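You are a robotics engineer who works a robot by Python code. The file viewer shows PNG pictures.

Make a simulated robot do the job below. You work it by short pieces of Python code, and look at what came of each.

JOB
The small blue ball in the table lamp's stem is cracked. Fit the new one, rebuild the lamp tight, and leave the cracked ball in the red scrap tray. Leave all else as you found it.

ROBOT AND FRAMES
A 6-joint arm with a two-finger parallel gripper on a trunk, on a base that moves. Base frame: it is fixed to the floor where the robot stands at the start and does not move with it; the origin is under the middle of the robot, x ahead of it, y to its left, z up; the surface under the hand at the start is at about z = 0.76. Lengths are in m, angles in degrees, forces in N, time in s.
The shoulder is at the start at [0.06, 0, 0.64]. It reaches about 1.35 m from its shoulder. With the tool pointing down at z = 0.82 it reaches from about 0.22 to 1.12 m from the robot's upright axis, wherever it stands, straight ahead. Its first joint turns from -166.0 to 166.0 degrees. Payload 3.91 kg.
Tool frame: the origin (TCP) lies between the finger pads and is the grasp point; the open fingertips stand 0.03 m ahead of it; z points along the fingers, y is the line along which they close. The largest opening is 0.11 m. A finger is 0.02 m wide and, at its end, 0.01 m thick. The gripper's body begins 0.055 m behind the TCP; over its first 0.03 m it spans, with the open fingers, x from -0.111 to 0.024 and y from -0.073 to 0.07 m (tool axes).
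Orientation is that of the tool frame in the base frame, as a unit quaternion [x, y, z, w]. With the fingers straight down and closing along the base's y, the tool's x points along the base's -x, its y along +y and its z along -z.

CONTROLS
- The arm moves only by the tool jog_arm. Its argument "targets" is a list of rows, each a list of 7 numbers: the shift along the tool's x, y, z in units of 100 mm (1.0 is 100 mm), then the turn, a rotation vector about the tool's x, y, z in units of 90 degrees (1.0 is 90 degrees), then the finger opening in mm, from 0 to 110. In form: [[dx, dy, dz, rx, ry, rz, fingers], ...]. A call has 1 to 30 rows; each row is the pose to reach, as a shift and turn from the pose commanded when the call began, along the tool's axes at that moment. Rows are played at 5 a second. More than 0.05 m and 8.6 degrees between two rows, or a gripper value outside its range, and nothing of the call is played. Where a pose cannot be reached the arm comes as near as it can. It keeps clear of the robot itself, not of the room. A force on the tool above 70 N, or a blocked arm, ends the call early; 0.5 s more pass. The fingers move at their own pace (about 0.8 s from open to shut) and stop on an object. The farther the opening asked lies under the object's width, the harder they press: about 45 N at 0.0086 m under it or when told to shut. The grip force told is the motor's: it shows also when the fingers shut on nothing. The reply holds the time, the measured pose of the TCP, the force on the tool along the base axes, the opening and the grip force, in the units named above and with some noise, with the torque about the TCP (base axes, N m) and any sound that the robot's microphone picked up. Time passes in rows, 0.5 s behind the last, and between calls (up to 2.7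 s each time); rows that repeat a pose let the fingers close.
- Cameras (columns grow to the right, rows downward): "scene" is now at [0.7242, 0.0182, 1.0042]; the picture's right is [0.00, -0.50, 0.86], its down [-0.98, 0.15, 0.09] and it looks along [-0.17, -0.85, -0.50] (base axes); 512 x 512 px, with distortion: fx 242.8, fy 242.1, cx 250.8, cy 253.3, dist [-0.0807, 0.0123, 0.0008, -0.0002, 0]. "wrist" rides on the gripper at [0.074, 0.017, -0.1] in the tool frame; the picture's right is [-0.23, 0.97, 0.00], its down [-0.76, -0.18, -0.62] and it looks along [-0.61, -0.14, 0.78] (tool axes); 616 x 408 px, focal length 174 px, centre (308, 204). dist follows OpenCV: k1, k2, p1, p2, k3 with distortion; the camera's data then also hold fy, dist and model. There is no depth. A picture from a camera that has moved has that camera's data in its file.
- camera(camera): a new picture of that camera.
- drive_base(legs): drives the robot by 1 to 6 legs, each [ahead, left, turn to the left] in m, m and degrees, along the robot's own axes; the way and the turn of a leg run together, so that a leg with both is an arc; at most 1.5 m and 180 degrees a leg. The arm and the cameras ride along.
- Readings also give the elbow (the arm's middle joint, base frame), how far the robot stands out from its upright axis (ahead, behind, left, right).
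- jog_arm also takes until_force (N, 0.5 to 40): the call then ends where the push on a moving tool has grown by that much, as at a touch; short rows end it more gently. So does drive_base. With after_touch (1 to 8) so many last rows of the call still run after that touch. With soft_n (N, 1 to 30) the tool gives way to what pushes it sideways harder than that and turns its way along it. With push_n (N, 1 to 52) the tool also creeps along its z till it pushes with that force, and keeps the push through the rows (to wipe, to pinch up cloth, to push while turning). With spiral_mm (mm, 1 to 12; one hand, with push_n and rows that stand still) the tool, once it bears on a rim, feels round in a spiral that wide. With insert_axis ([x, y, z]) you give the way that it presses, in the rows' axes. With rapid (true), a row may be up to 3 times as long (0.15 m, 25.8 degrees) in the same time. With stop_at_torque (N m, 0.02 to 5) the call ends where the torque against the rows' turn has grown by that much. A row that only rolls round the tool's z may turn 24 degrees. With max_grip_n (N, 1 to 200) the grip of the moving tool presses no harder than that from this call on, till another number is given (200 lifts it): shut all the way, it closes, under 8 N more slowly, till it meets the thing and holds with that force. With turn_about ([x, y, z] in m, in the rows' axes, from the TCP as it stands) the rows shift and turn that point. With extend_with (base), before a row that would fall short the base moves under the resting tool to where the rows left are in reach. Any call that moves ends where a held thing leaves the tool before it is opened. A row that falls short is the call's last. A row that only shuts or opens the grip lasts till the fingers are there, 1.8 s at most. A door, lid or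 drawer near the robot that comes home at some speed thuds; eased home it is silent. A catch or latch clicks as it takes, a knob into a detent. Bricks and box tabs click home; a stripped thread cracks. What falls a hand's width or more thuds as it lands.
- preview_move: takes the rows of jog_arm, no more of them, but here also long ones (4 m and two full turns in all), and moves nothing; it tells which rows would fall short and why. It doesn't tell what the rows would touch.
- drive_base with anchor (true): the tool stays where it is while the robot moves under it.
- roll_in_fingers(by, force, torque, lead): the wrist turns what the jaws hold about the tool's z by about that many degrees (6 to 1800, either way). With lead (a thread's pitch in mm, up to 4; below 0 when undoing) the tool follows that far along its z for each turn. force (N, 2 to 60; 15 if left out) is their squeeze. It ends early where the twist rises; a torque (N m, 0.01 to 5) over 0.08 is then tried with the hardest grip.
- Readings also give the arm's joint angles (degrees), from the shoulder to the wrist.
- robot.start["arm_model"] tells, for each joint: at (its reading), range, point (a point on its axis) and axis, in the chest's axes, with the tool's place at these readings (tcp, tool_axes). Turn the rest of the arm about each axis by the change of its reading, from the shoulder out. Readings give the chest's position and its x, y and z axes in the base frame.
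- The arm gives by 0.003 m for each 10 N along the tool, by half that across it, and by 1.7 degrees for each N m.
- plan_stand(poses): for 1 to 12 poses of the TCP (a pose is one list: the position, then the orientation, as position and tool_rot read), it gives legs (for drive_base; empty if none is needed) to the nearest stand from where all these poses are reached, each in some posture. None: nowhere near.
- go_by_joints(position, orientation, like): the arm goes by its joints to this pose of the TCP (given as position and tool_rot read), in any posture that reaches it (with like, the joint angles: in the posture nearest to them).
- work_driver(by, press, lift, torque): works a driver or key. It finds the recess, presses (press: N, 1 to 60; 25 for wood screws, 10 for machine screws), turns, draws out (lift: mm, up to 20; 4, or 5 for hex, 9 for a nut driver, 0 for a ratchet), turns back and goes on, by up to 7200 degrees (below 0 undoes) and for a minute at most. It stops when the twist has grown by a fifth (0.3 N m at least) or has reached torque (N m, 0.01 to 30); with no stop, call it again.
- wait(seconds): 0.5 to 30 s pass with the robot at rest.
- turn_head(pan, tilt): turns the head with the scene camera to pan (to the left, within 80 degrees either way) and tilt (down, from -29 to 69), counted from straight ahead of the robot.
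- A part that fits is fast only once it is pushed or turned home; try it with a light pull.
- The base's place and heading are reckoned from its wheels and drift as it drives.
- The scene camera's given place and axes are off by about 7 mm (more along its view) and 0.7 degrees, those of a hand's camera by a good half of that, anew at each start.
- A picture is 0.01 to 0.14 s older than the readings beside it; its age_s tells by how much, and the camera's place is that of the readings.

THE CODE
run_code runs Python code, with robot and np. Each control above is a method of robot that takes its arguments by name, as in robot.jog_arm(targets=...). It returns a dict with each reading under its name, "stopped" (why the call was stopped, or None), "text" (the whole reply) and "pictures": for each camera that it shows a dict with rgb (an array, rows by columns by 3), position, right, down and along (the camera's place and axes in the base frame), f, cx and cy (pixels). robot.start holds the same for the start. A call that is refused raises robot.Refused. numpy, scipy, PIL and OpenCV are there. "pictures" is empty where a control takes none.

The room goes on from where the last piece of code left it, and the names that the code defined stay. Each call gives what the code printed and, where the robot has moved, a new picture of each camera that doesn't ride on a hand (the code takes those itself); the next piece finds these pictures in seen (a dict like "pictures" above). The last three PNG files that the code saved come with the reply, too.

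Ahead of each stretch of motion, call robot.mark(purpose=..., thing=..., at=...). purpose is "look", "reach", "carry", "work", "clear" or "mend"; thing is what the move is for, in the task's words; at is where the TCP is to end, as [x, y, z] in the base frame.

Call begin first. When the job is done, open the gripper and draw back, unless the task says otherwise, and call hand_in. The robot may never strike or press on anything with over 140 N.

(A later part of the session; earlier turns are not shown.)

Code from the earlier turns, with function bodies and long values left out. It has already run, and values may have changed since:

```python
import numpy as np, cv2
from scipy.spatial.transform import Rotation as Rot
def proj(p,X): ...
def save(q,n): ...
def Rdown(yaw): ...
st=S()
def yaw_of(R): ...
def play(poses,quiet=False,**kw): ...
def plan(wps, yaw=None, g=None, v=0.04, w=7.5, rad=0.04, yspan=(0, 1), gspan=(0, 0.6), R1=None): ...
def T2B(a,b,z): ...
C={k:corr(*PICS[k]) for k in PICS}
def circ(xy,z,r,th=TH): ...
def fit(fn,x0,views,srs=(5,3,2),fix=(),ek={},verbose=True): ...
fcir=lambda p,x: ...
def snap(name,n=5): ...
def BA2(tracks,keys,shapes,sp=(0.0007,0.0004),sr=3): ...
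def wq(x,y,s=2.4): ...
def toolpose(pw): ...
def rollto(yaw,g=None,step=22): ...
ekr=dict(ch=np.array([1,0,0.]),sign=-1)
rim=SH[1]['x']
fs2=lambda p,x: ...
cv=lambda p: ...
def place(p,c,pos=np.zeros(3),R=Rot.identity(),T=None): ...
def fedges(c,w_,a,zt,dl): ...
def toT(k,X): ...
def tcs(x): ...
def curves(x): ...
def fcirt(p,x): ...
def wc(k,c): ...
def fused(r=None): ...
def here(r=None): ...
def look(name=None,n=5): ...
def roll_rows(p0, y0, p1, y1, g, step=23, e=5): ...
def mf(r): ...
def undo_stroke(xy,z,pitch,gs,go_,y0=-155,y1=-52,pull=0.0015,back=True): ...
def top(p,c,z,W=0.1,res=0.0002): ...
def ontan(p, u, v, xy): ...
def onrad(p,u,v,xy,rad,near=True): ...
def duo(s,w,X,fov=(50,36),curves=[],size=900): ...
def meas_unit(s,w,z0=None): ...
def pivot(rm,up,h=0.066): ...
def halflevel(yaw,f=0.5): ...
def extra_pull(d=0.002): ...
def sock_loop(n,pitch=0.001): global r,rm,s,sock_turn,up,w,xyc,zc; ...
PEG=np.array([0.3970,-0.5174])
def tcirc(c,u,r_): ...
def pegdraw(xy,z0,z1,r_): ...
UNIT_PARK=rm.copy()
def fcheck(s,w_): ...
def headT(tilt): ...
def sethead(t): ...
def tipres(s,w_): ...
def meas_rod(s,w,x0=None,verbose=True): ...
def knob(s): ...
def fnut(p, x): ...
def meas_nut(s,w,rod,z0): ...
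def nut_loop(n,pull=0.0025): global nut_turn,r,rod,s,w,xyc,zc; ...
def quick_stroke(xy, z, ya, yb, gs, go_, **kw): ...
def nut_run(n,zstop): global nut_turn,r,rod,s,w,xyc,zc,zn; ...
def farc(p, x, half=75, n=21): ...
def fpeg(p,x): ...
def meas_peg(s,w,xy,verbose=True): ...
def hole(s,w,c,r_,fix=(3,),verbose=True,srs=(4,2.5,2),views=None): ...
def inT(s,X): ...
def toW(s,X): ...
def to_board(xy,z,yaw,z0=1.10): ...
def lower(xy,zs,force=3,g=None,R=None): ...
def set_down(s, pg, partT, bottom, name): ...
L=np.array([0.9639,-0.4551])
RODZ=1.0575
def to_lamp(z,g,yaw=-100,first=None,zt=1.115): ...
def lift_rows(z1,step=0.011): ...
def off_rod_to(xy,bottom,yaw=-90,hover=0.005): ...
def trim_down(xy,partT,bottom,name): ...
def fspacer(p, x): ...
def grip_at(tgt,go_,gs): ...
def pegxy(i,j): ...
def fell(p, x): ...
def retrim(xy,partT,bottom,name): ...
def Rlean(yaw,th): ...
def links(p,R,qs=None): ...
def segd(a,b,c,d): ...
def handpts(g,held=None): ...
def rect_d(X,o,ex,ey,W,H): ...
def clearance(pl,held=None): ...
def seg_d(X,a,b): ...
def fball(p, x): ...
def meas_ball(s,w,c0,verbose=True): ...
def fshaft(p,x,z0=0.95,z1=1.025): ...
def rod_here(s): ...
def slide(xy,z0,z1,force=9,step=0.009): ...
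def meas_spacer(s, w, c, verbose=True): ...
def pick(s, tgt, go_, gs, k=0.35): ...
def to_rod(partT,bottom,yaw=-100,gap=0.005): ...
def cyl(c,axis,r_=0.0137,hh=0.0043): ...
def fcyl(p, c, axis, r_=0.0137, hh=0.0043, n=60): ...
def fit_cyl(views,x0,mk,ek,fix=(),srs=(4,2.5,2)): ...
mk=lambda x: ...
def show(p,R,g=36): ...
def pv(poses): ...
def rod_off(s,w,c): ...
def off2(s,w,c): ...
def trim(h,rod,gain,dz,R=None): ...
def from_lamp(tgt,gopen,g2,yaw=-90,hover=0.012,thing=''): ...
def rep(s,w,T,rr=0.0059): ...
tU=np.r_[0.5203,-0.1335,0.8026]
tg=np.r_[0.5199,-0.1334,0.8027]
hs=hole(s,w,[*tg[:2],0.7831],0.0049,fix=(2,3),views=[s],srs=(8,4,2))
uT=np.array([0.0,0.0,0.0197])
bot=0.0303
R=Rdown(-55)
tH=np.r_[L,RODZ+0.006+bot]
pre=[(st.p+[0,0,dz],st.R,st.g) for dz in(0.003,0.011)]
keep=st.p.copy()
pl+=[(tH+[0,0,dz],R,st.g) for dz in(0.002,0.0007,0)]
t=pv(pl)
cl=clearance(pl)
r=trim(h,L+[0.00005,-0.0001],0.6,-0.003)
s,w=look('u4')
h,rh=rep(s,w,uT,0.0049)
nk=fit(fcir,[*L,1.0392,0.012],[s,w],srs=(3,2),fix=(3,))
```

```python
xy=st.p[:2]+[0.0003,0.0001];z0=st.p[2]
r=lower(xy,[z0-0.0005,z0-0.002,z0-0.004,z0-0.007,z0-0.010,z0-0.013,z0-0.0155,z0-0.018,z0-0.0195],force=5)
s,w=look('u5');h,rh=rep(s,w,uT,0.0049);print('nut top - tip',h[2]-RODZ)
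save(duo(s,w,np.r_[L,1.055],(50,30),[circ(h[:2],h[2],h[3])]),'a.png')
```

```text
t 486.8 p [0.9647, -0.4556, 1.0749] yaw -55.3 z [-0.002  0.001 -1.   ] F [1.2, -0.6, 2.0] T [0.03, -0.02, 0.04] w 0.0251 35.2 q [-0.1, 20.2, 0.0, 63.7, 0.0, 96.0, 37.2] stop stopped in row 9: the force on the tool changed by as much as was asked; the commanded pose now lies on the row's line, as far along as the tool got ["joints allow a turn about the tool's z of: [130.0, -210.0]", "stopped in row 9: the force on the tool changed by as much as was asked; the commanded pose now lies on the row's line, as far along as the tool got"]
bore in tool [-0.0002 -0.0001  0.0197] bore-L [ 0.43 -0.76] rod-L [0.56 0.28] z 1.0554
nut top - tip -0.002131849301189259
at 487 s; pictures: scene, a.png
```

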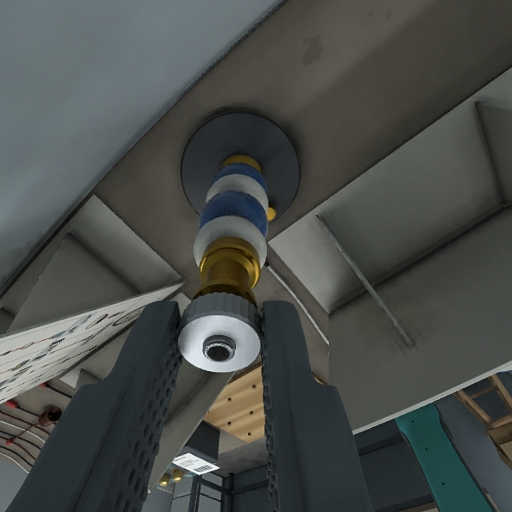

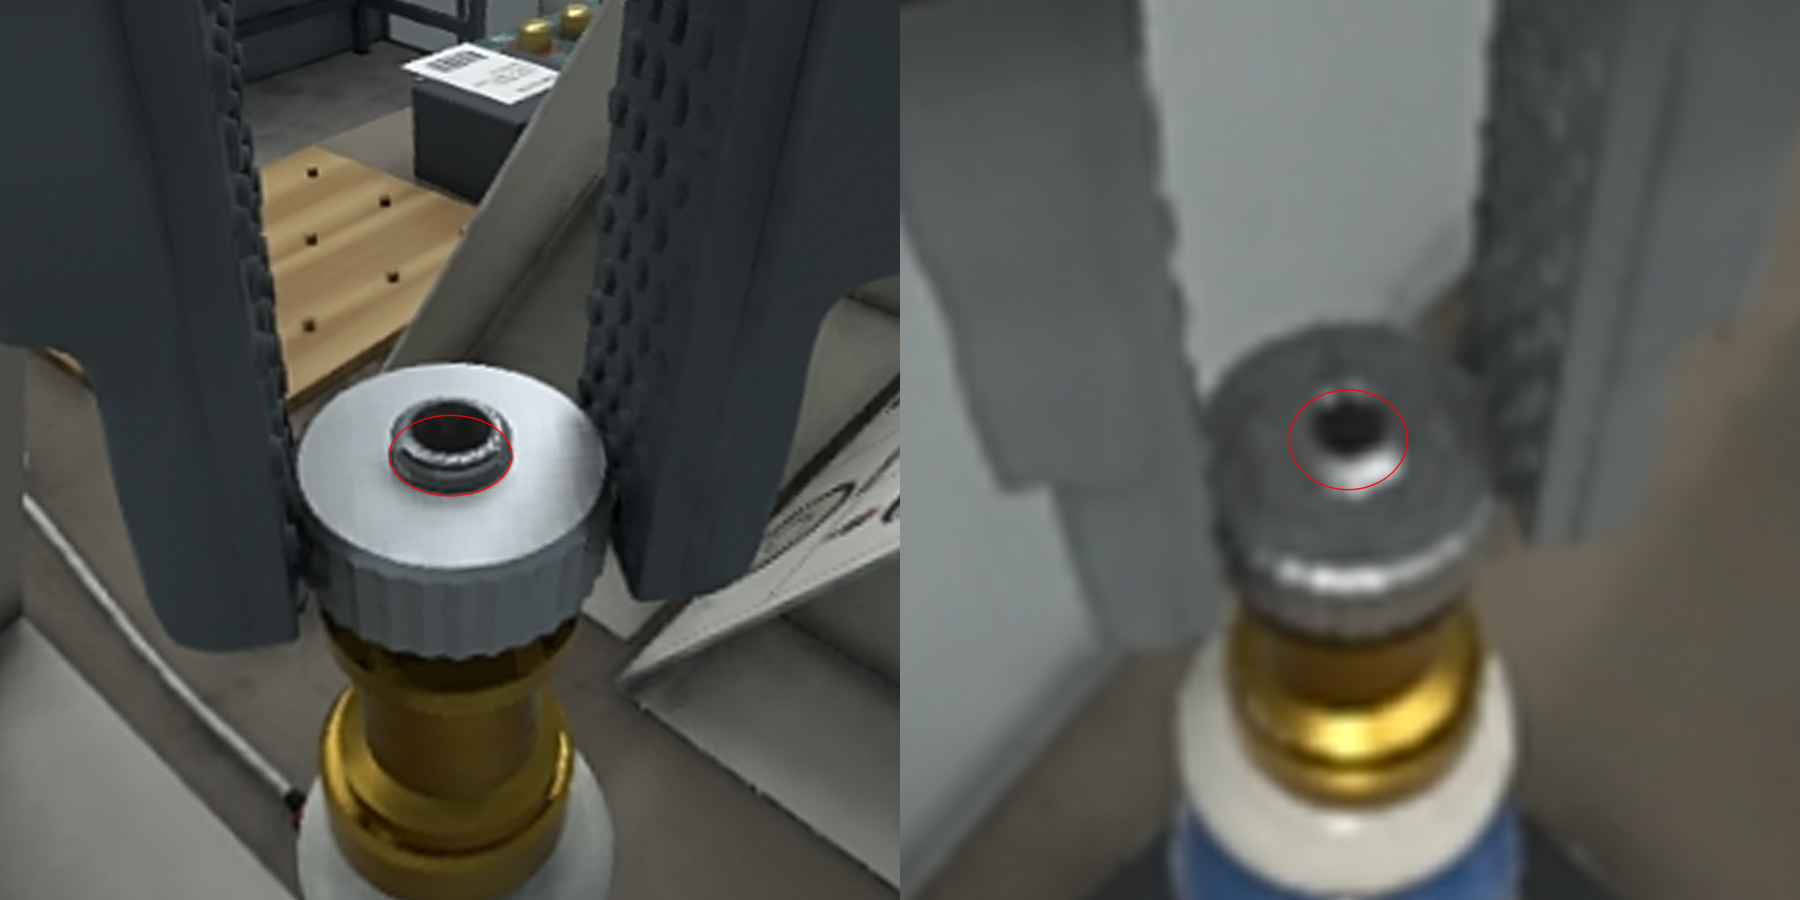

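```python
def nutz(s,w,exp):
    rod=meas_rod(s,w,np.r_[L,RODZ,0.0032],verbose=False);rel=s['tool'][0]-rod[:3]
    zn=fit(fcir,[*rod[:2],rod[2]+exp,0.0124],[s,w],srs=(3,2),fix=(0,1,3),verbose=False)[2]-rod[2]
    return rod,rel,zn
rod,rel,zn=nutz(s,w,-0.0024);print(rod,rel,zn,meas_nut(s,w,rod,rod[2]-0.0024)-rod[2])
robot.mark(purpose='work',thing='knurled nut, run down and tightened',at=[float(L[0]),float(L[1]),1.0708])
here();xyc=st.p[:2].copy()+[0.0001,0];zc=st.p[2]-0.0006
y0=yaw_of(st.R)
rows=roll_rows(np.r_[xyc,zc],y0,np.r_[xyc,zc-0.00034],-176,st.g,step=20)
r=play(rows,stop_at_torque=0.25);zc-=0.00034;nut_turn=176+y0
s,w=look('u6',3);rod,rel,zn=nutz(s,w,-0.0027);print(rod,rel,zn,knob(s))
```

```text
[ 0.9642 -0.4554  1.0577  0.0033] [ 0.0002 -0.0003  0.0174] -0.002672638811451966 -0.002541721389772711
t 489.0 p [0.9644, -0.4555, 1.0746] yaw -176.0 z [-0.     0.002 -1.   ] F [-3.5, -1.2, 1.4] T [0.04, 0.03, 0.02] w 0.0251 36.0 q [-0.1, 20.2, 0.0, 63.9, 0.1, 95.8, 157.9] stop None ["joints allow a turn about the tool's z of: [10.0, -330.0]"]
[ 0.9639 -0.4549  1.0576  0.0032] [ 0.0003 -0.0003  0.0166] -0.0030287677758995546 (array([ 0.9094, -0.4399]), array([ 0.9633, -0.4551,  0.779 ,  0.079 ]), np.float64(164.4))
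at 489 s; pictures: scene
```

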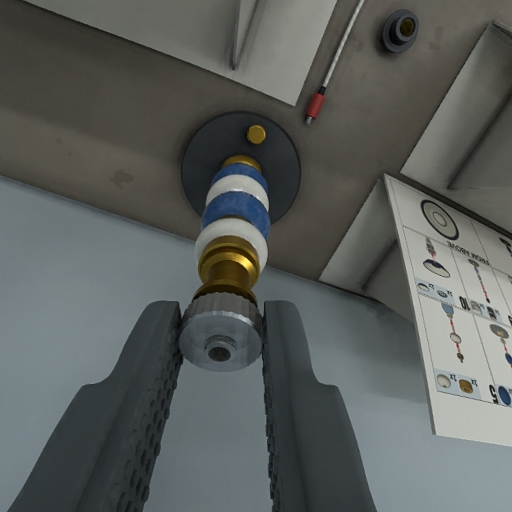

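```python
def nut_down(n,zstop):
    global xyc,zc,nut_turn,r,s,w,rod,zn,rel
    for i in range(n):
        zc-=0.000344;r=quick_stroke(xyc,zc,-52,-176,20.5,34);nut_turn+=124
        exp=-0.00268-nut_turn/360e3
        s,w=look(n=2);rod,rel,zn=nutz(s,w,exp)
        print(r['t'],'turn %.0f'%nut_turn,'nut %.5f exp %.5f'%(zn,exp),'rel',rel[:2],'%.4f'%(rel[2]-zn),'F',r['force'],r['wrist_torque'][2],r['gripper_width'],r['stopped'])
        zc-=0.4*np.clip(rel[2]-exp-0.0196,-0.001,0.001);xyc=xyc-0.4*np.clip(rel[:2],-.001,.001)+0.00004*np.array(r['force'][:2])
        if r['stopped'] or abs(zn-exp)>0.0004 or exp<zstop or abs(r['wrist_torque'][2])>0.1: break
xyc=xyc+[-0.0005,0.0];zc+=0.0004
nut_down(4,-0.0057)
```

```text
493.7 turn 245 nut -0.00335 exp -0.00336 rel [ 0.0006 -0.0003] 0.0199 F [0.5, -1.3, 0.3] -0.01 0.025 None
498.0 turn 369 nut -0.00370 exp -0.00370 rel [ 0.0007 -0.0003] 0.0196 F [-0.6, 2.9, 0.4] 0.02 0.0252 None
502.1 turn 493 nut -0.00405 exp -0.00405 rel [ 0.001  -0.0001] 0.0197 F [7.3, -3.3, 1.1] 0.07 0.0253 None
507.7 turn 617 nut -0.00444 exp -0.00439 rel [ 0.0005 -0.0002] 0.0194 F [5.3, -2.8, 1.0] 0.05 0.0253 None
at 508 s; pictures: scene
```

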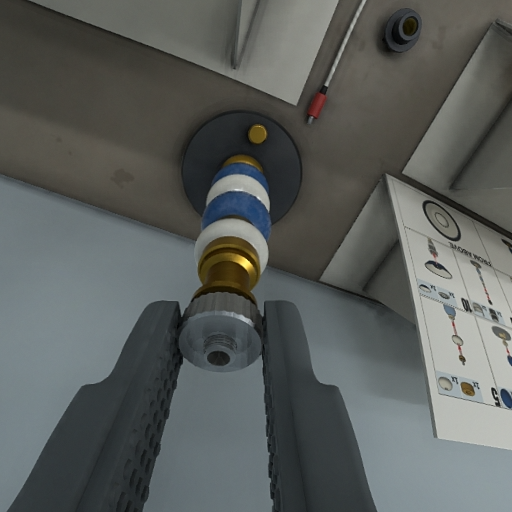

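```python
xa_=Rdown(-52).apply([1,0,0])[:2];xb_=Rdown(-176).apply([1,0,0])[:2]
def recentre(rel,F,k=0.45):
    e1=(rel[:2]@xb_)*xa_;e2=rel[:2]-np.array(F[:2])*0.00015
    e=e2+xa_*((e1-e2)@xa_)*0.6
    return -k*np.clip(e,-0.0012,0.0012)
def nut_down(n,zstop):
    global xyc,zc,nut_turn,r,s,w,rod,zn,rel
    for i in range(n):
        zc-=0.000344;r=quick_stroke(xyc,zc,-52,-176,20.5,34);nut_turn+=124
        exp=-0.00268-nut_turn/360e3
        s,w=look(n=2);rod,rel,zn=nutz(s,w,exp)
        print(r['t'],'turn %.0f'%nut_turn,'nut %.5f exp %.5f'%(zn,exp),'rel',rel[:2],'%.4f'%(rel[2]-zn),'F',r['force'],r['wrist_torque'][2],r['gripper_width'],r['stopped'])
        zc-=0.4*np.clip(rel[2]-exp-0.0196,-0.001,0.001);xyc=xyc+recentre(rel,r['force'])
        if r['stopped'] or abs(zn-exp)>0.0003 or exp<zstop or abs(r['wrist_torque'][2])>0.12: break
xyc=xyc+[0.0005,-0.0004]
nut_down(4,-0.0057)
print(knob(s))
```

```text
512.4 turn 741 nut -0.00474 exp -0.00474 rel [ 0.0004 -0.0003] 0.0189 F [-0.7, 2.9, 0.5] 0.0 0.0254 None
516.7 turn 865 nut -0.00508 exp -0.00508 rel [ 0.0005 -0.0002] 0.0199 F [-1.5, 1.9, -0.4] 0.04 0.025 None
521.7 turn 989 nut -0.00541 exp -0.00543 rel [-0.0004 -0.0003] 0.0190 F [-0.9, 1.7, -2.4] 0.03 0.0254 None
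526.0 turn 1113 nut -0.00576 exp -0.00577 rel [ 0.001  -0.0001] 0.0207 F [4.8, -2.0, 2.0] 0.04 0.0252 None
(array([ 0.9097, -0.4394]), array([ 0.9634, -0.4546,  0.779 ,  0.0788]), np.float64(163.8))
at 526 s; pictures: scene
```

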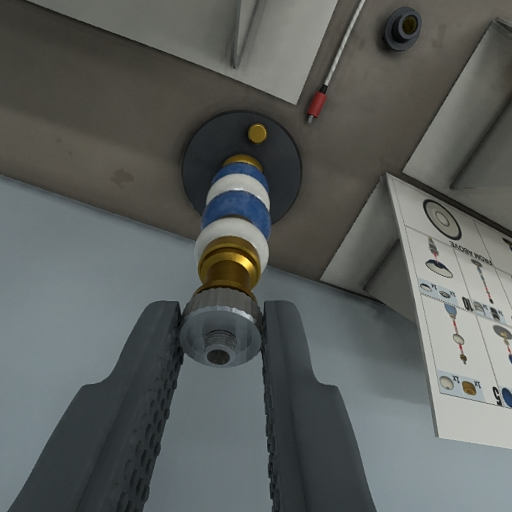

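```python
def regrip(xy,z,ya,gs,go_):
    p0=np.r_[xy,z];y=yaw_of(st.R);y=y-360 if y>90 else y;rows=[]
    if st.g<go_-1: rows.append((st.p,st.R,go_))
    sg=np.sign(ya-y);e=ya-sg*6;n=int(np.ceil(abs(e-y)/23.5))
    rows+=[(st.p,Rot.from_euler('z',(e-y)*(i+1)/n,degrees=True)*st.R,go_) for i in range(n)]+[(p0,Rdown(ya),go_),(p0,Rdown(ya),gs),(p0,Rdown(ya),gs)]
    return play(rows,quiet=True)
def twist(xy,z,ya,yb,pitch,step,tq):
    n=int(np.ceil(abs(yb-ya)/step));R0=st.R
    rows=[(np.r_[xy,z],Rot.from_euler('z',(yb-ya)*(i+1)/n,degrees=True)*R0,st.g) for i in range(n)]
    rows[-1]=(np.r_[xy,z-pitch*(ya-yb)/360],)+rows[-1][1:] if step<8.6 else rows[-1]
    return play(rows,stop_at_torque=tq)
def nut_tq(step,tq,gs=20):
    global xyc,zc,nut_turn,r,s,w,rod,zn,rel
    zc-=0.000344;r0=regrip(xyc,zc,-52,gs,34);print('grip',r0['gripper_force'],mf(r0),r0['wrist_torque'])
    r=twist(xyc,zc,-52,-176,0,step,tq);y=yaw_of(Rot.from_quat(r['tool_rot']));y=y-360 if y>90 else y;nut_turn+=-52-y
    exp=-0.00268-nut_turn/360e3
    s,w=look(n=3);rod,rel,zn=nutz(s,w,exp);print('turn %.0f'%nut_turn,'nut %.5f exp %.5f'%(zn,exp),'rel',rel[:2],'%.4f'%(rel[2]-zn),knob(s))
    zc-=0.4*np.clip(rel[2]-exp-0.0196,-0.001,0.001)
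    if y<-170: xyc=xyc+recentre(rel,r['force'],0.3)
nut_tq(21,0.18)
if not r['stopped']: nut_tq(15,0.2)
```

```text
grip 26.6 [ 0.38 -0.68  0.45] [-0.01, -0.05, -0.04]
t 531.7 p [0.963, -0.4546, 1.0718] yaw -175.5 z [ 0.002  0.002 -1.   ] F [0.9, -0.2, 0.5] T [0.02, -0.07, 0.05] w 0.0254 27.0 q [-0.1, 20.0, 0.0, 64.2, 0.1, 95.4, 157.5] stop None ["joints allow a turn about the tool's z of: [10.0, -330.0]"]
turn 1236 nut -0.00610 exp -0.00611 rel [ 0.0003 -0.0003] 0.0207 (array([ 0.9097, -0.4391]), array([ 0.9637, -0.4547,  0.779 ,  0.0791]), np.float64(163.5))
grip 26.7 [-0.7  -1.65  0.56] [0.02, -0.01, -0.04]
t 537.1 p [0.9642, -0.456, 1.071] yaw -175.8 z [ 0.002 -0.002 -1.   ] F [4.4, -1.2, -0.5] T [0.0, -0.06, 0.01] w 0.0252 26.6 q [-0.1, 19.9, 0.0, 64.4, -0.1, 95.2, 157.7] stop None ["joints allow a turn about the tool's z of: [10.0, -330.0]"]
turn 1360 nut -0.00647 exp -0.00646 rel [ 0.0004 -0.0002] 0.0202 (array([ 0.9101, -0.4399]), array([ 0.9637, -0.4554,  0.779 ,  0.0789]), np.float64(164.2))
at 537 s; pictures: scene
```

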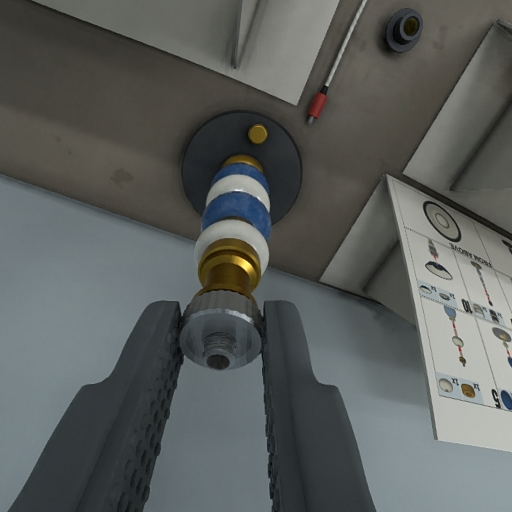

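```python
zc+=0.0002
nut_tq(6,0.25,gs=17)
print(r['text'])
```

```text
grip 36.3 [1.62 0.48 0.46] [0.02, -0.03, -0.02]
t 544.3 p [0.9639, -0.4563, 1.071] yaw -133.2 z [ 0.     0.004 -1.   ] F [1.7, 1.7, 0.7] T [-0.01, -0.09, -0.22] w 0.0248 44.4 q [0.0, 20.1, 0.0, 64.3, 0.2, 95.4, 115.0] stop stopped in row 15: the torque grew by the amount asked; the commanded pose is now the measured one ["joints allow a turn about the tool's z of: [50.0, -280.0]", 'stopped in row 15: the torque grew by the amount asked; the commanded pose is now the measured one']
turn 1441 nut -0.00660 exp -0.00668 rel [ 0.0003 -0.0002] 0.0202 (array([ 0.9095, -0.4398]), array([ 0.9633, -0.4557,  0.779 ,  0.0788]), np.float64(164.3))
t: 544.3
position: [0.9639, -0.4563, 1.071]
tool_rot: [0.918, 0.397, 0.001, -0.002]
force: [1.7, 1.7, 0.7]
wrist_torque: [-0.01, -0.09, -0.22]
gripper_width: 0.0248
gripper_force: 44.4
joint angles: [0.0, 20.1, 0.0, 64.3, 0.2, 95.4, 115.0]
elbow: [0.447, -0.2847, 1.1798]
joints allow a turn about the tool's z of: [50.0, -280.0]
robot x, y, heading: [0.1533, -0.1924, -18.1]
stands out: [0.924, 0.305, 0.305, 0.305]
chest position: [0.2131, -0.2097, 0.6387]
chest axes: [[0.9502, -0.3115, -0.0046], [0.3115, 0.9503, -0.0002], [0.0044, -0.0013, 1.0]]
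head pan, tilt: [0.1, 27.9]
stopped in row 15: the torque grew by the amount asked; the commanded pose is now the measured one
at 544 s; pictures: scene
```

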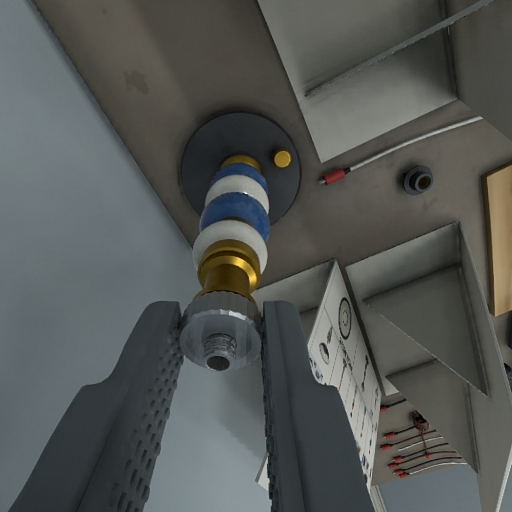

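```python
def step_turn(d,n=3,hold=2):
    R0=st.R;p0=st.p.copy()
    rows=[(p0,Rot.from_euler('z',d*(i+1)/n,degrees=True)*R0,st.g) for i in range(n)];rows+=[rows[-1]]*hold
    r=play(rows,quiet=True);print(r['t'],'yaw %.1f'%yaw_of(Rot.from_quat(r['tool_rot'])),'T',r['wrist_torque'],'F',mf(r),r['gripper_width'],r['gripper_force'],r['stopped'],[l for l in r['text'].split('\n') if 'sound' in l or 'heard' in l or 'torque' in l and 'mean' in l]);return r
r=step_turn(-10)
s,w=look('u7',3);rod,rel,zn=nutz(s,w,-0.0067);print(zn,rel,knob(s))
```

```text
545.9 yaw -141.7 T [-0.03, -0.02, 0.31] F [0.31 0.4  1.28] 0.0246 42.8 None []
-0.006729027285338862 [ 0.0002 -0.0001  0.0136] (array([ 0.9099, -0.4397]), array([ 0.9638, -0.4556,  0.779 ,  0.079 ]), np.float64(164.1))
at 546 s; pictures: scene
```

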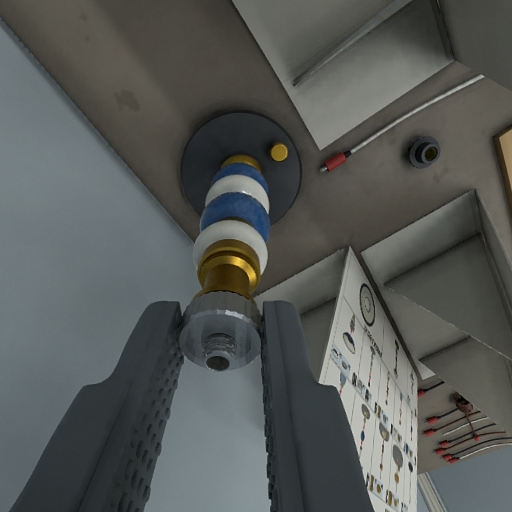

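```python
s0,w0=s,w
r=step_turn(-10)
s,w=look('u8',3);rod,rel,zn=nutz(s,w,-0.0067);print(zn,rel,knob(s))
a=cv2.resize(s0['rgb'][280:390,165:275],None,fx=7,fy=7,interpolation=cv2.INTER_CUBIC);b=cv2.resize(s['rgb'][280:390,165:275],None,fx=7,fy=7,interpolation=cv2.INTER_CUBIC)
save(np.hstack([a,b]),'a.png')
```

```text
547.1 yaw -151.8 T [0.03, -0.02, 0.39] F [-0.04 -0.08  1.89] 0.0248 44.4 None []
-0.006640316363172749 [-0.0002 -0.0005  0.0135] (array([ 0.9097, -0.4395]), array([ 0.9635, -0.4555,  0.779 ,  0.079 ]), np.float64(164.0))
at 547 s; pictures: scene, a.png
```

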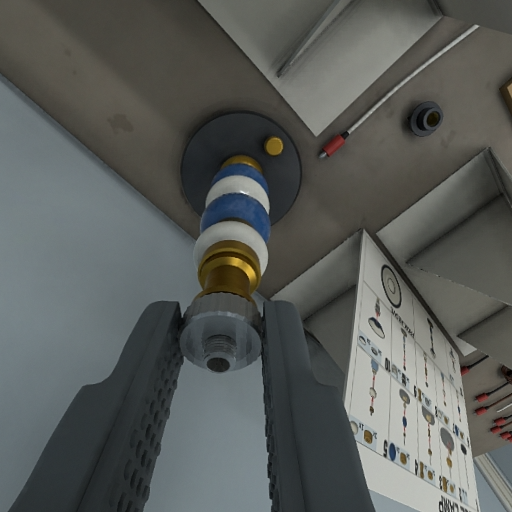

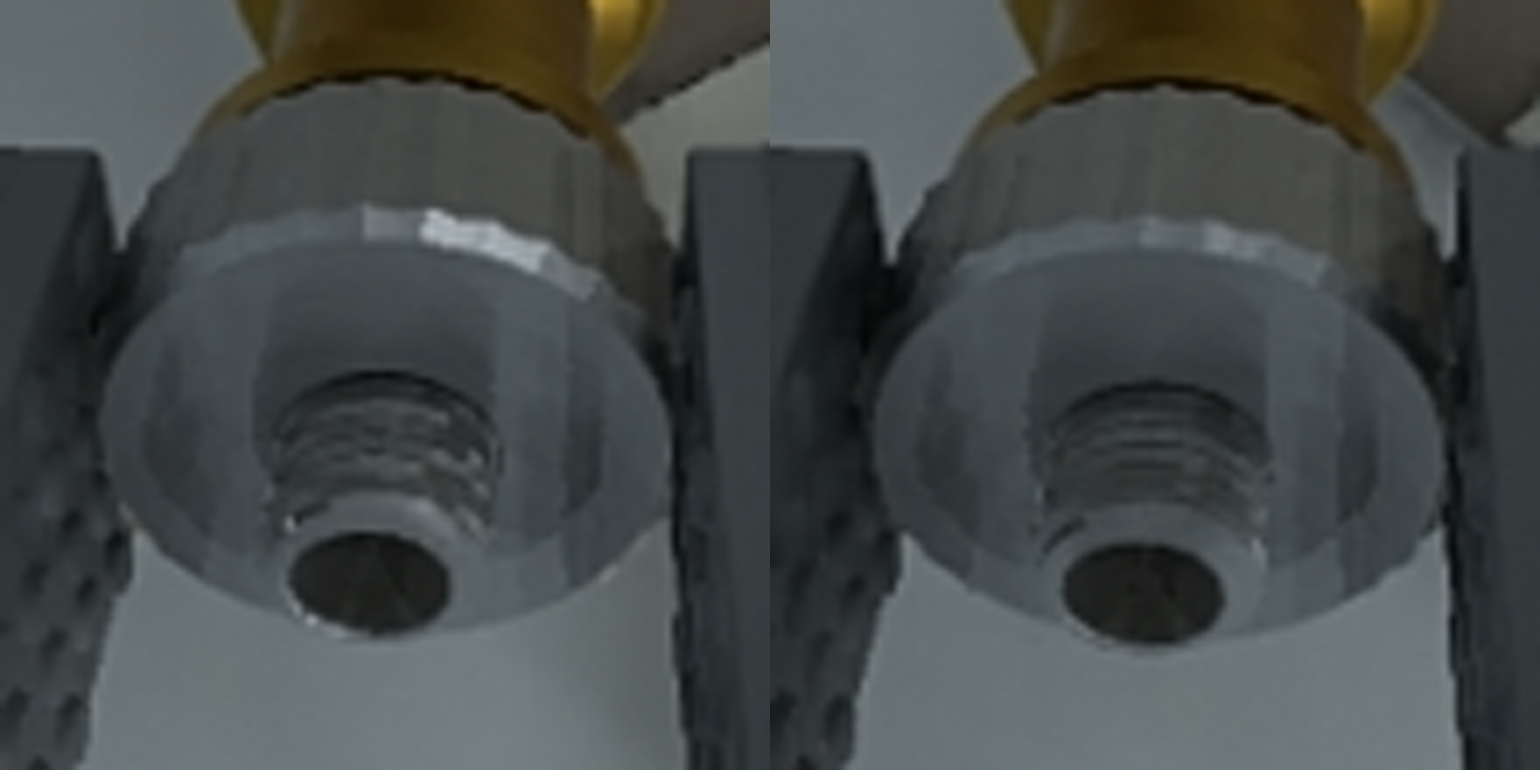

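```python
s1,w1=s,w
st.g=14
r=step_turn(-10)
s,w=look('u9',3);rod,rel,zn=nutz(s,w,-0.0067);print(zn,rel,knob(s))
def unwrap(s,w):
    rod=meas_rod(s,w,np.r_[L,RODZ,0.0032],verbose=False);a=np.radians(np.arange(-220,-80,0.25));zs=rod[2]-np.linspace(0.0066,0.018,60)
    X=np.array([circ(rod[:2],z,0.0129,a) for z in zs]).reshape(-1,3);uv=proj(s,X).astype(np.float32).reshape(len(zs),len(a),2)
    return cv2.remap(s['rgb'],uv[...,0],uv[...,1],cv2.INTER_CUBIC)
im=np.vstack([unwrap(s0,w0),unwrap(s1,w1),unwrap(s,w)]);im=cv2.resize(im,None,fx=3,fy=3);save(np.clip((im.astype(float)-20)*3,0,255).astype(np.uint8),'a.png')
```

```text
548.1 yaw -161.8 T [-0.04, -0.04, 0.36] F [ 0.9  -1.14  3.04] 0.0251 45.1 None []
-0.0066922268340818825 [ 0.     -0.0002  0.0135] (array([ 0.9094, -0.4396]), array([ 0.9632, -0.4555,  0.779 ,  0.079 ]), np.float64(164.1))
at 548 s; pictures: scene, a.png
```

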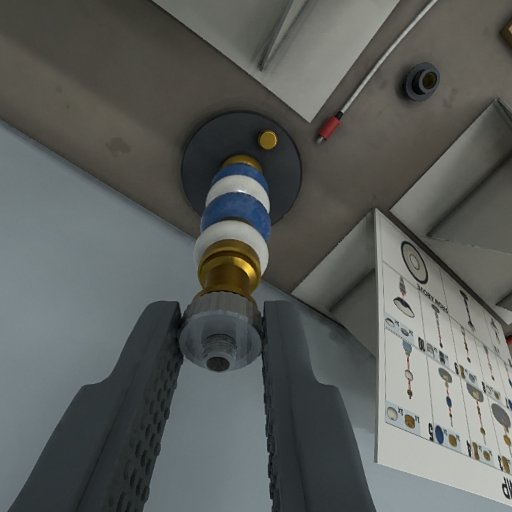

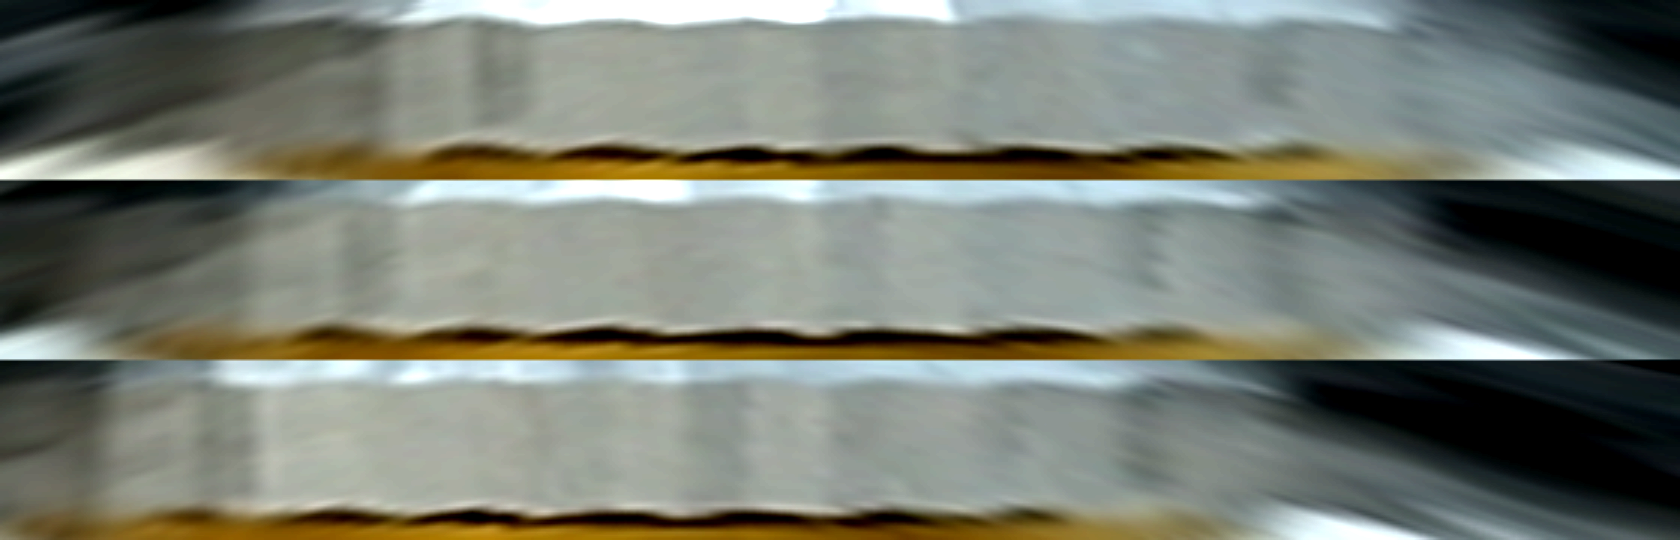

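```python
print(UNIT_PARK,PEG,rim,ekr)
for k in('13','14','15','16','17','19','20'):
    s_=C[k+'s'];print(k,s_.get('tool',[None])[0], yaw_of(s_['tool'][1]) if 'tool' in s_ else '')
save(np.vstack([np.hstack([C[k]['rgb'] for k in('13s','14s','16s')]),np.hstack([C[k]['rgb'] for k in('17s','18s','19s')])]),'a.png')
save(np.vstack([np.hstack([C[k]['rgb'] for k in('13w','14w')]),np.hstack([C[k]['rgb'] for k in('17w','19w')]),np.hstack([C[k]['rgb'] for k in('20w','u9w')])]),'b.png')
```

```text
[ 0.3967 -0.5168  0.8429  0.0687  0.0048 -0.0118] [ 0.397  -0.5174] [ 0.9644 -0.4555  1.1214  0.0687] {'ch': array([1., 0., 0.]), 'sign': -1}
13 [ 0.967  -0.4561  1.1448] -163.3191571290396
14 [ 0.9646 -0.456   1.1345] -164.82003716107255
15 [ 0.9644 -0.4548  1.1339] -164.79306391615415
16 [ 0.9635 -0.455   1.1346] -52.171701472601846
17 [ 0.3973 -0.5162  0.8838] -60.06444287449053
19 [ 0.3965 -0.5177  0.8545] -60.0722213687929
20 [ 0.9644 -0.4563  1.1017] -167.98007919271782
at 548 s; pictures: a.png, b.png
```

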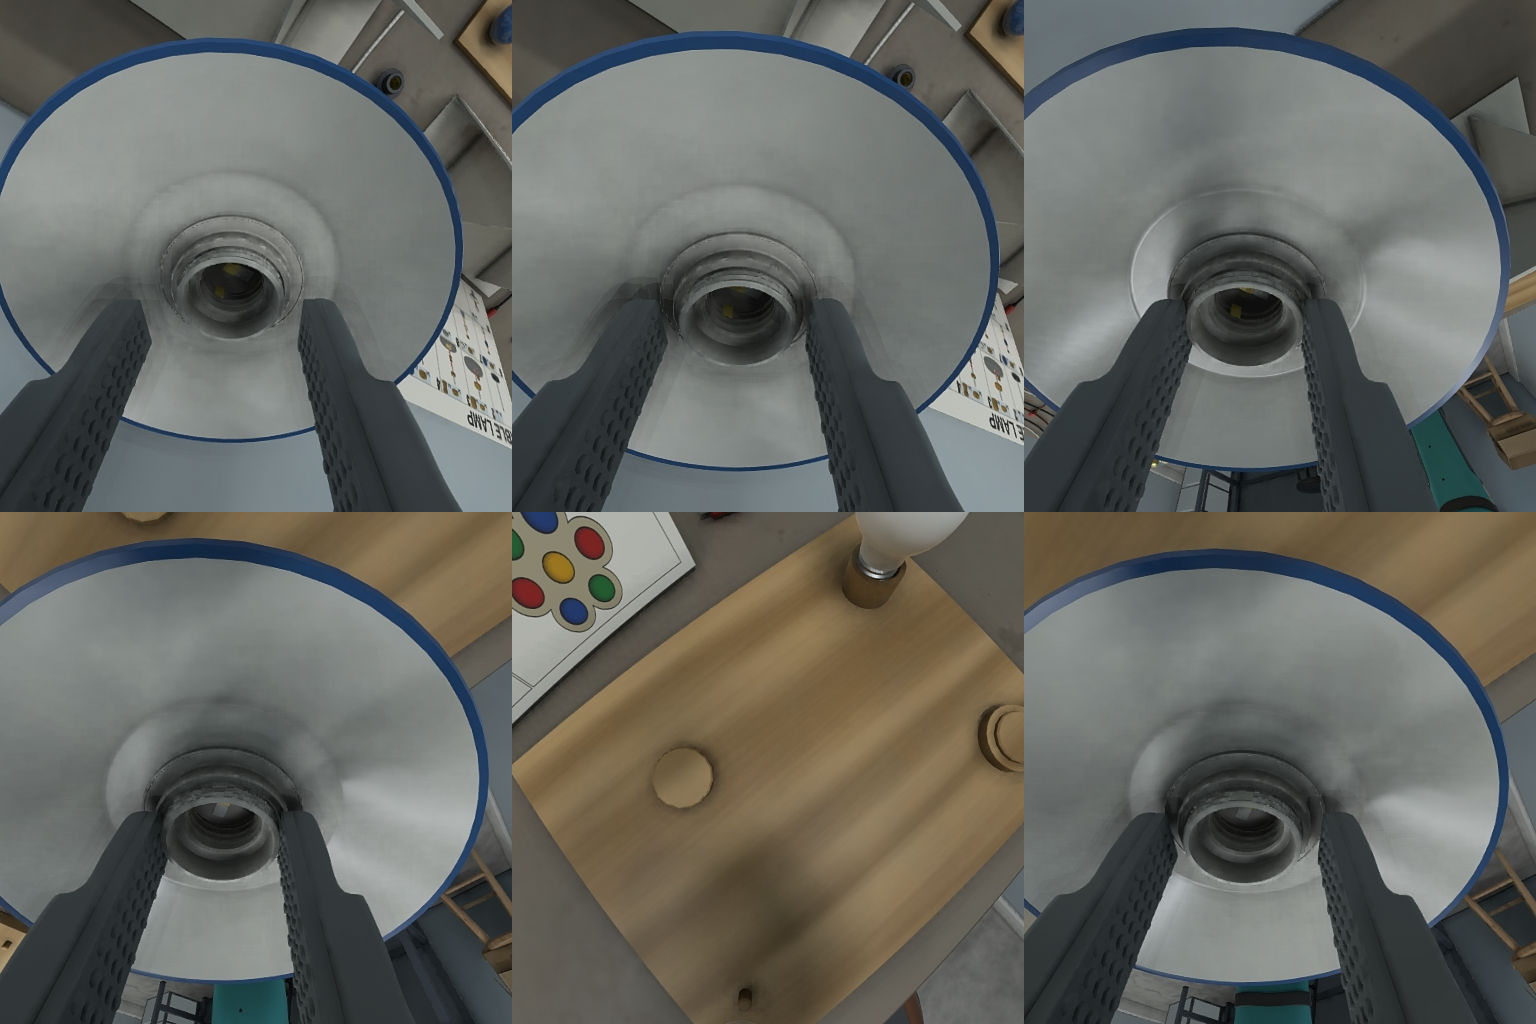

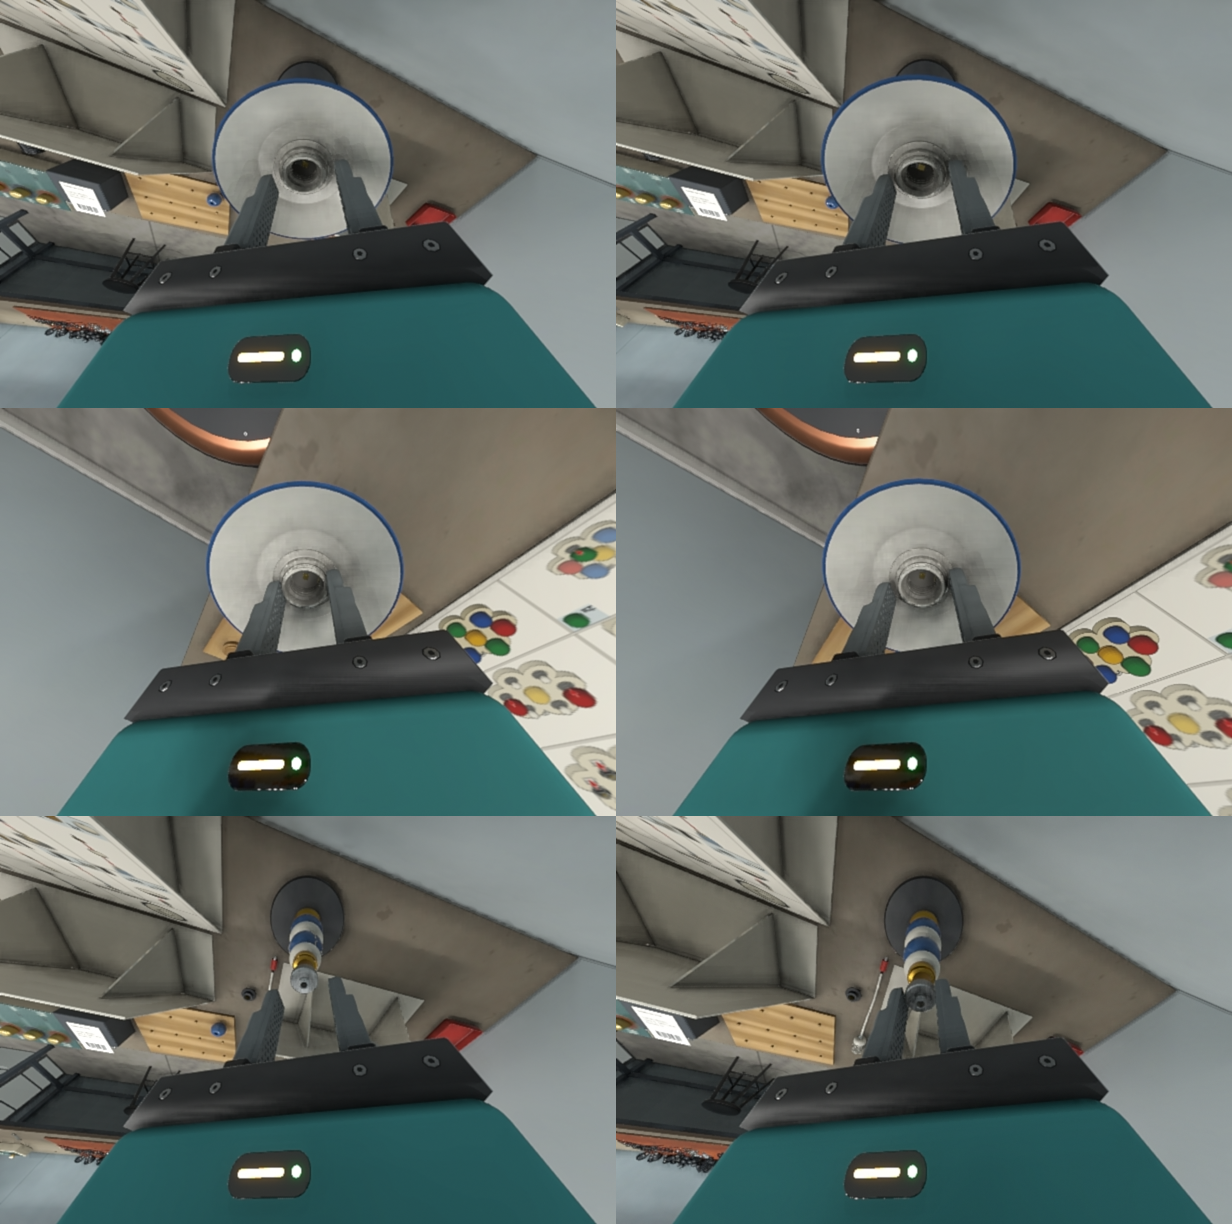

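```python
for k in('20','21','u7','u8','u9'):
    rod_,rel_,zn_=nutz(C[k+'s'],C[k+'w'],-0.0067);print(k,rod_,'%.5f'%zn_)
for k in('5','6','7','8','9','13','14','15','16','17','19'):
    s_,w_=C[k+'s'],C[k+'w']
    if 'tool' not in s_: continue
    z0={'17':np.r_[0.3973,-0.5162,0.8713],'19':UNIT_PARK[:3],'16':np.r_[L,1.1225]}.get(k,np.r_[L,1.1213])
    rm_,up_=meas_unit(s_,w_,z0);print(k,'yaw %.0f'%yaw_of(s_['tool'][1]),rm_[:3],'up',up_[:2],'cap-L',(pivot(rm_,up_,0.068)[:2]-L)*1e3,'in tool',inT(s_,rm_[:3]))
for t in(27.9,10,-6,-15,-29):
    T_,N_=headT(t);c_=T_[0];print(t,c_,'sees axis from %.4f below the rim'%((0.0125-c_[2])*0.0705/(-c_[0]-0.0705) if -c_[0]>0.0705 else 9))
```

```text
20 [ 0.9641 -0.4548  1.0572  0.0032] -0.00631
21 [ 0.9646 -0.4547  1.0579  0.0032] -0.00670
u7 [ 0.964  -0.4552  1.0577  0.0032] -0.00673
u8 [ 0.9641 -0.4552  1.0578  0.0032] -0.00664
u9 [ 0.9639 -0.4551  1.0581  0.0032] -0.00669
8 yaw -52 [ 0.964  -0.4551  1.1216] up [ 0.0051 -0.0004] cap-L [-0.2426  0.0014] in tool [-0.0002 -0.      0.0273]
9 yaw -52 [ 0.9635 -0.4549  1.1214] up [-0.0121  0.0101] cap-L [ 0.4462 -0.4944] in tool [ 0.0009 -0.0002  0.08  ]
13 yaw -163 [ 0.9639 -0.4546  1.1211] up [-0.0107  0.0067] cap-L [0.7103 0.0578] in tool [-0.0025 -0.0024  0.0237]
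14 yaw -165 [ 0.9637 -0.4546  1.1212] up [-0.0095  0.0053] cap-L [0.4034 0.1779] in tool [-0.0005 -0.0016  0.0133]
15 yaw -165 [ 0.9639 -0.4549  1.1213] up [-0.0061  0.0048] cap-L [ 0.3705 -0.086 ] in tool [-0.0005 -0.0001  0.0125]
16 yaw -52 [ 0.9638 -0.4554  1.122 ] up [-0.0031 -0.0128] cap-L [0.0727 0.54  ] in tool [-0.0005 -0.0001  0.0127]
17 yaw -60 [ 0.3971 -0.5163  0.872 ] up [-0.0194 -0.0051] cap-L [-565.5289  -60.8949] in tool [-0.     -0.0003  0.0118]
19 yaw -60 [ 0.3967 -0.5168  0.8429] up [-0.0117 -0.0048] cap-L [-566.3906  -61.4144] in tool [0.0007 0.0006 0.0116]
27.9 [-0.0578 -0.0088 -0.0312] sees axis from 9.0000 below the rim
10 [-0.0894 -0.0088 -0.0275] sees axis from 0.1492 below the rim
-6 [-0.1174 -0.0088 -0.0327] sees axis from 0.0679 below the rim
-15 [-0.1322 -0.0088 -0.0389] sees axis from 0.0588 below the rim
-29 [-0.1527 -0.0088 -0.053 ] sees axis from 0.0562 below the rim
at 548 s; pictures: none, as the robot has not moved
```

```python
for k in('5','6','7','8','9'):
    s_,w_=C[k+'s'],C[k+'w']
    for vs,nm in(([s_,w_],'both'),([s_],'s'),([w_],'w')):
        x_=fit(fcirt,np.r_[L,1.1213,0.0687,0,0],vs,fix=(3,),ek=ekr,srs=(8,4,2),verbose=False);print(k,nm,x_[:3],Rot.from_rotvec([x_[4],x_[5],0]).apply([0,0,1])[:2])
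for k in('13','15','16','17','19'):
    s_,w_=C[k+'s'],C[k+'w'];z0={'17':np.r_[0.3973,-0.5162,0.8713],'19':UNIT_PARK[:3],'16':np.r_[L,1.1225]}.get(k,np.r_[L,1.1213])
    for vs,nm in(([s_],'s'),([w_],'w')):
        x_=fit(fcirt,np.r_[z0,0.0687,0,0],vs,fix=(3,),ek=ekr,srs=(8,4,2),verbose=False);print(k,nm,x_[:3],Rot.from_rotvec([x_[4],x_[5],0]).apply([0,0,1])[:2])
s_,w_=C['13s'],C['13w']
save(duo(s_,w_,np.r_[L,1.105],(46,30),[circ(L,1.111,0.0185),circ(L,1.1,0.022),circ(L,1.094,0.027)]),'a.png')
s_,w_=C['19s'],C['19w']
save(duo(s_,w_,np.r_[UNIT_PARK[:2],0.827],(52,32)),'b.png')
```

```text
5 both [ 0.9644 -0.4555  1.1214] [0.0008 0.0008]
5 s [ 0.9644 -0.4555  1.1214] [0.0006 0.0016]
5 w [ 0.9643 -0.4556  1.122 ] [-0.0086  0.0031]
6 both [ 0.9672 -0.4567  1.1216] [ 0.0386 -0.0074]
6 s [ 0.9649 -0.4552  1.1215] [ 0.0194 -0.0026]
6 w [ 0.967  -0.4568  1.1215] [ 0.0245 -0.0084]
7 both [ 0.9631 -0.4547  1.1214] [-0.0155  0.0097]
7 s [ 0.9629 -0.4547  1.1214] [-0.0194  0.0117]
7 w [ 0.9637 -0.4548  1.1216] [-0.0093  0.0046]
8 both [ 0.964  -0.4551  1.1216] [ 0.0057 -0.0008]
8 s [ 0.9639 -0.4551  1.1216] [0.0035 0.0008]
8 w [ 0.9641 -0.4551  1.1218] [ 0.0122 -0.0029]
9 both [ 0.9635 -0.4549  1.1214] [-0.0117  0.009 ]
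9 s [ 0.9635 -0.4549  1.1213] [-0.0118  0.0089]
9 w [ 0.9635 -0.4549  1.1217] [-0.0039  0.01  ]
13 s [ 0.9639 -0.4544  1.1211] [-0.0108  0.0084]
13 w [ 0.9639 -0.4549  1.1213] [-0.0154  0.0055]
15 s [ 0.9639 -0.4545  1.1212] [-0.0071  0.0072]
15 w [ 0.9638 -0.455   1.1214] [-0.015   0.0044]
16 s [ 0.9637 -0.4554  1.1219] [-0.0041 -0.0128]
16 w [ 0.964  -0.4555  1.1222] [ 0.0024 -0.0145]
17 s [ 0.397  -0.5163  0.872 ] [-0.0204 -0.0049]
17 w [ 0.3973 -0.5164  0.8721] [-0.0132 -0.011 ]
19 s [ 0.3962 -0.5164  0.8429] [-0.0158 -0.002 ]
19 w [ 0.3967 -0.5169  0.8429] [-0.0122 -0.0047]
at 548 s; pictures: a.png, b.png
```

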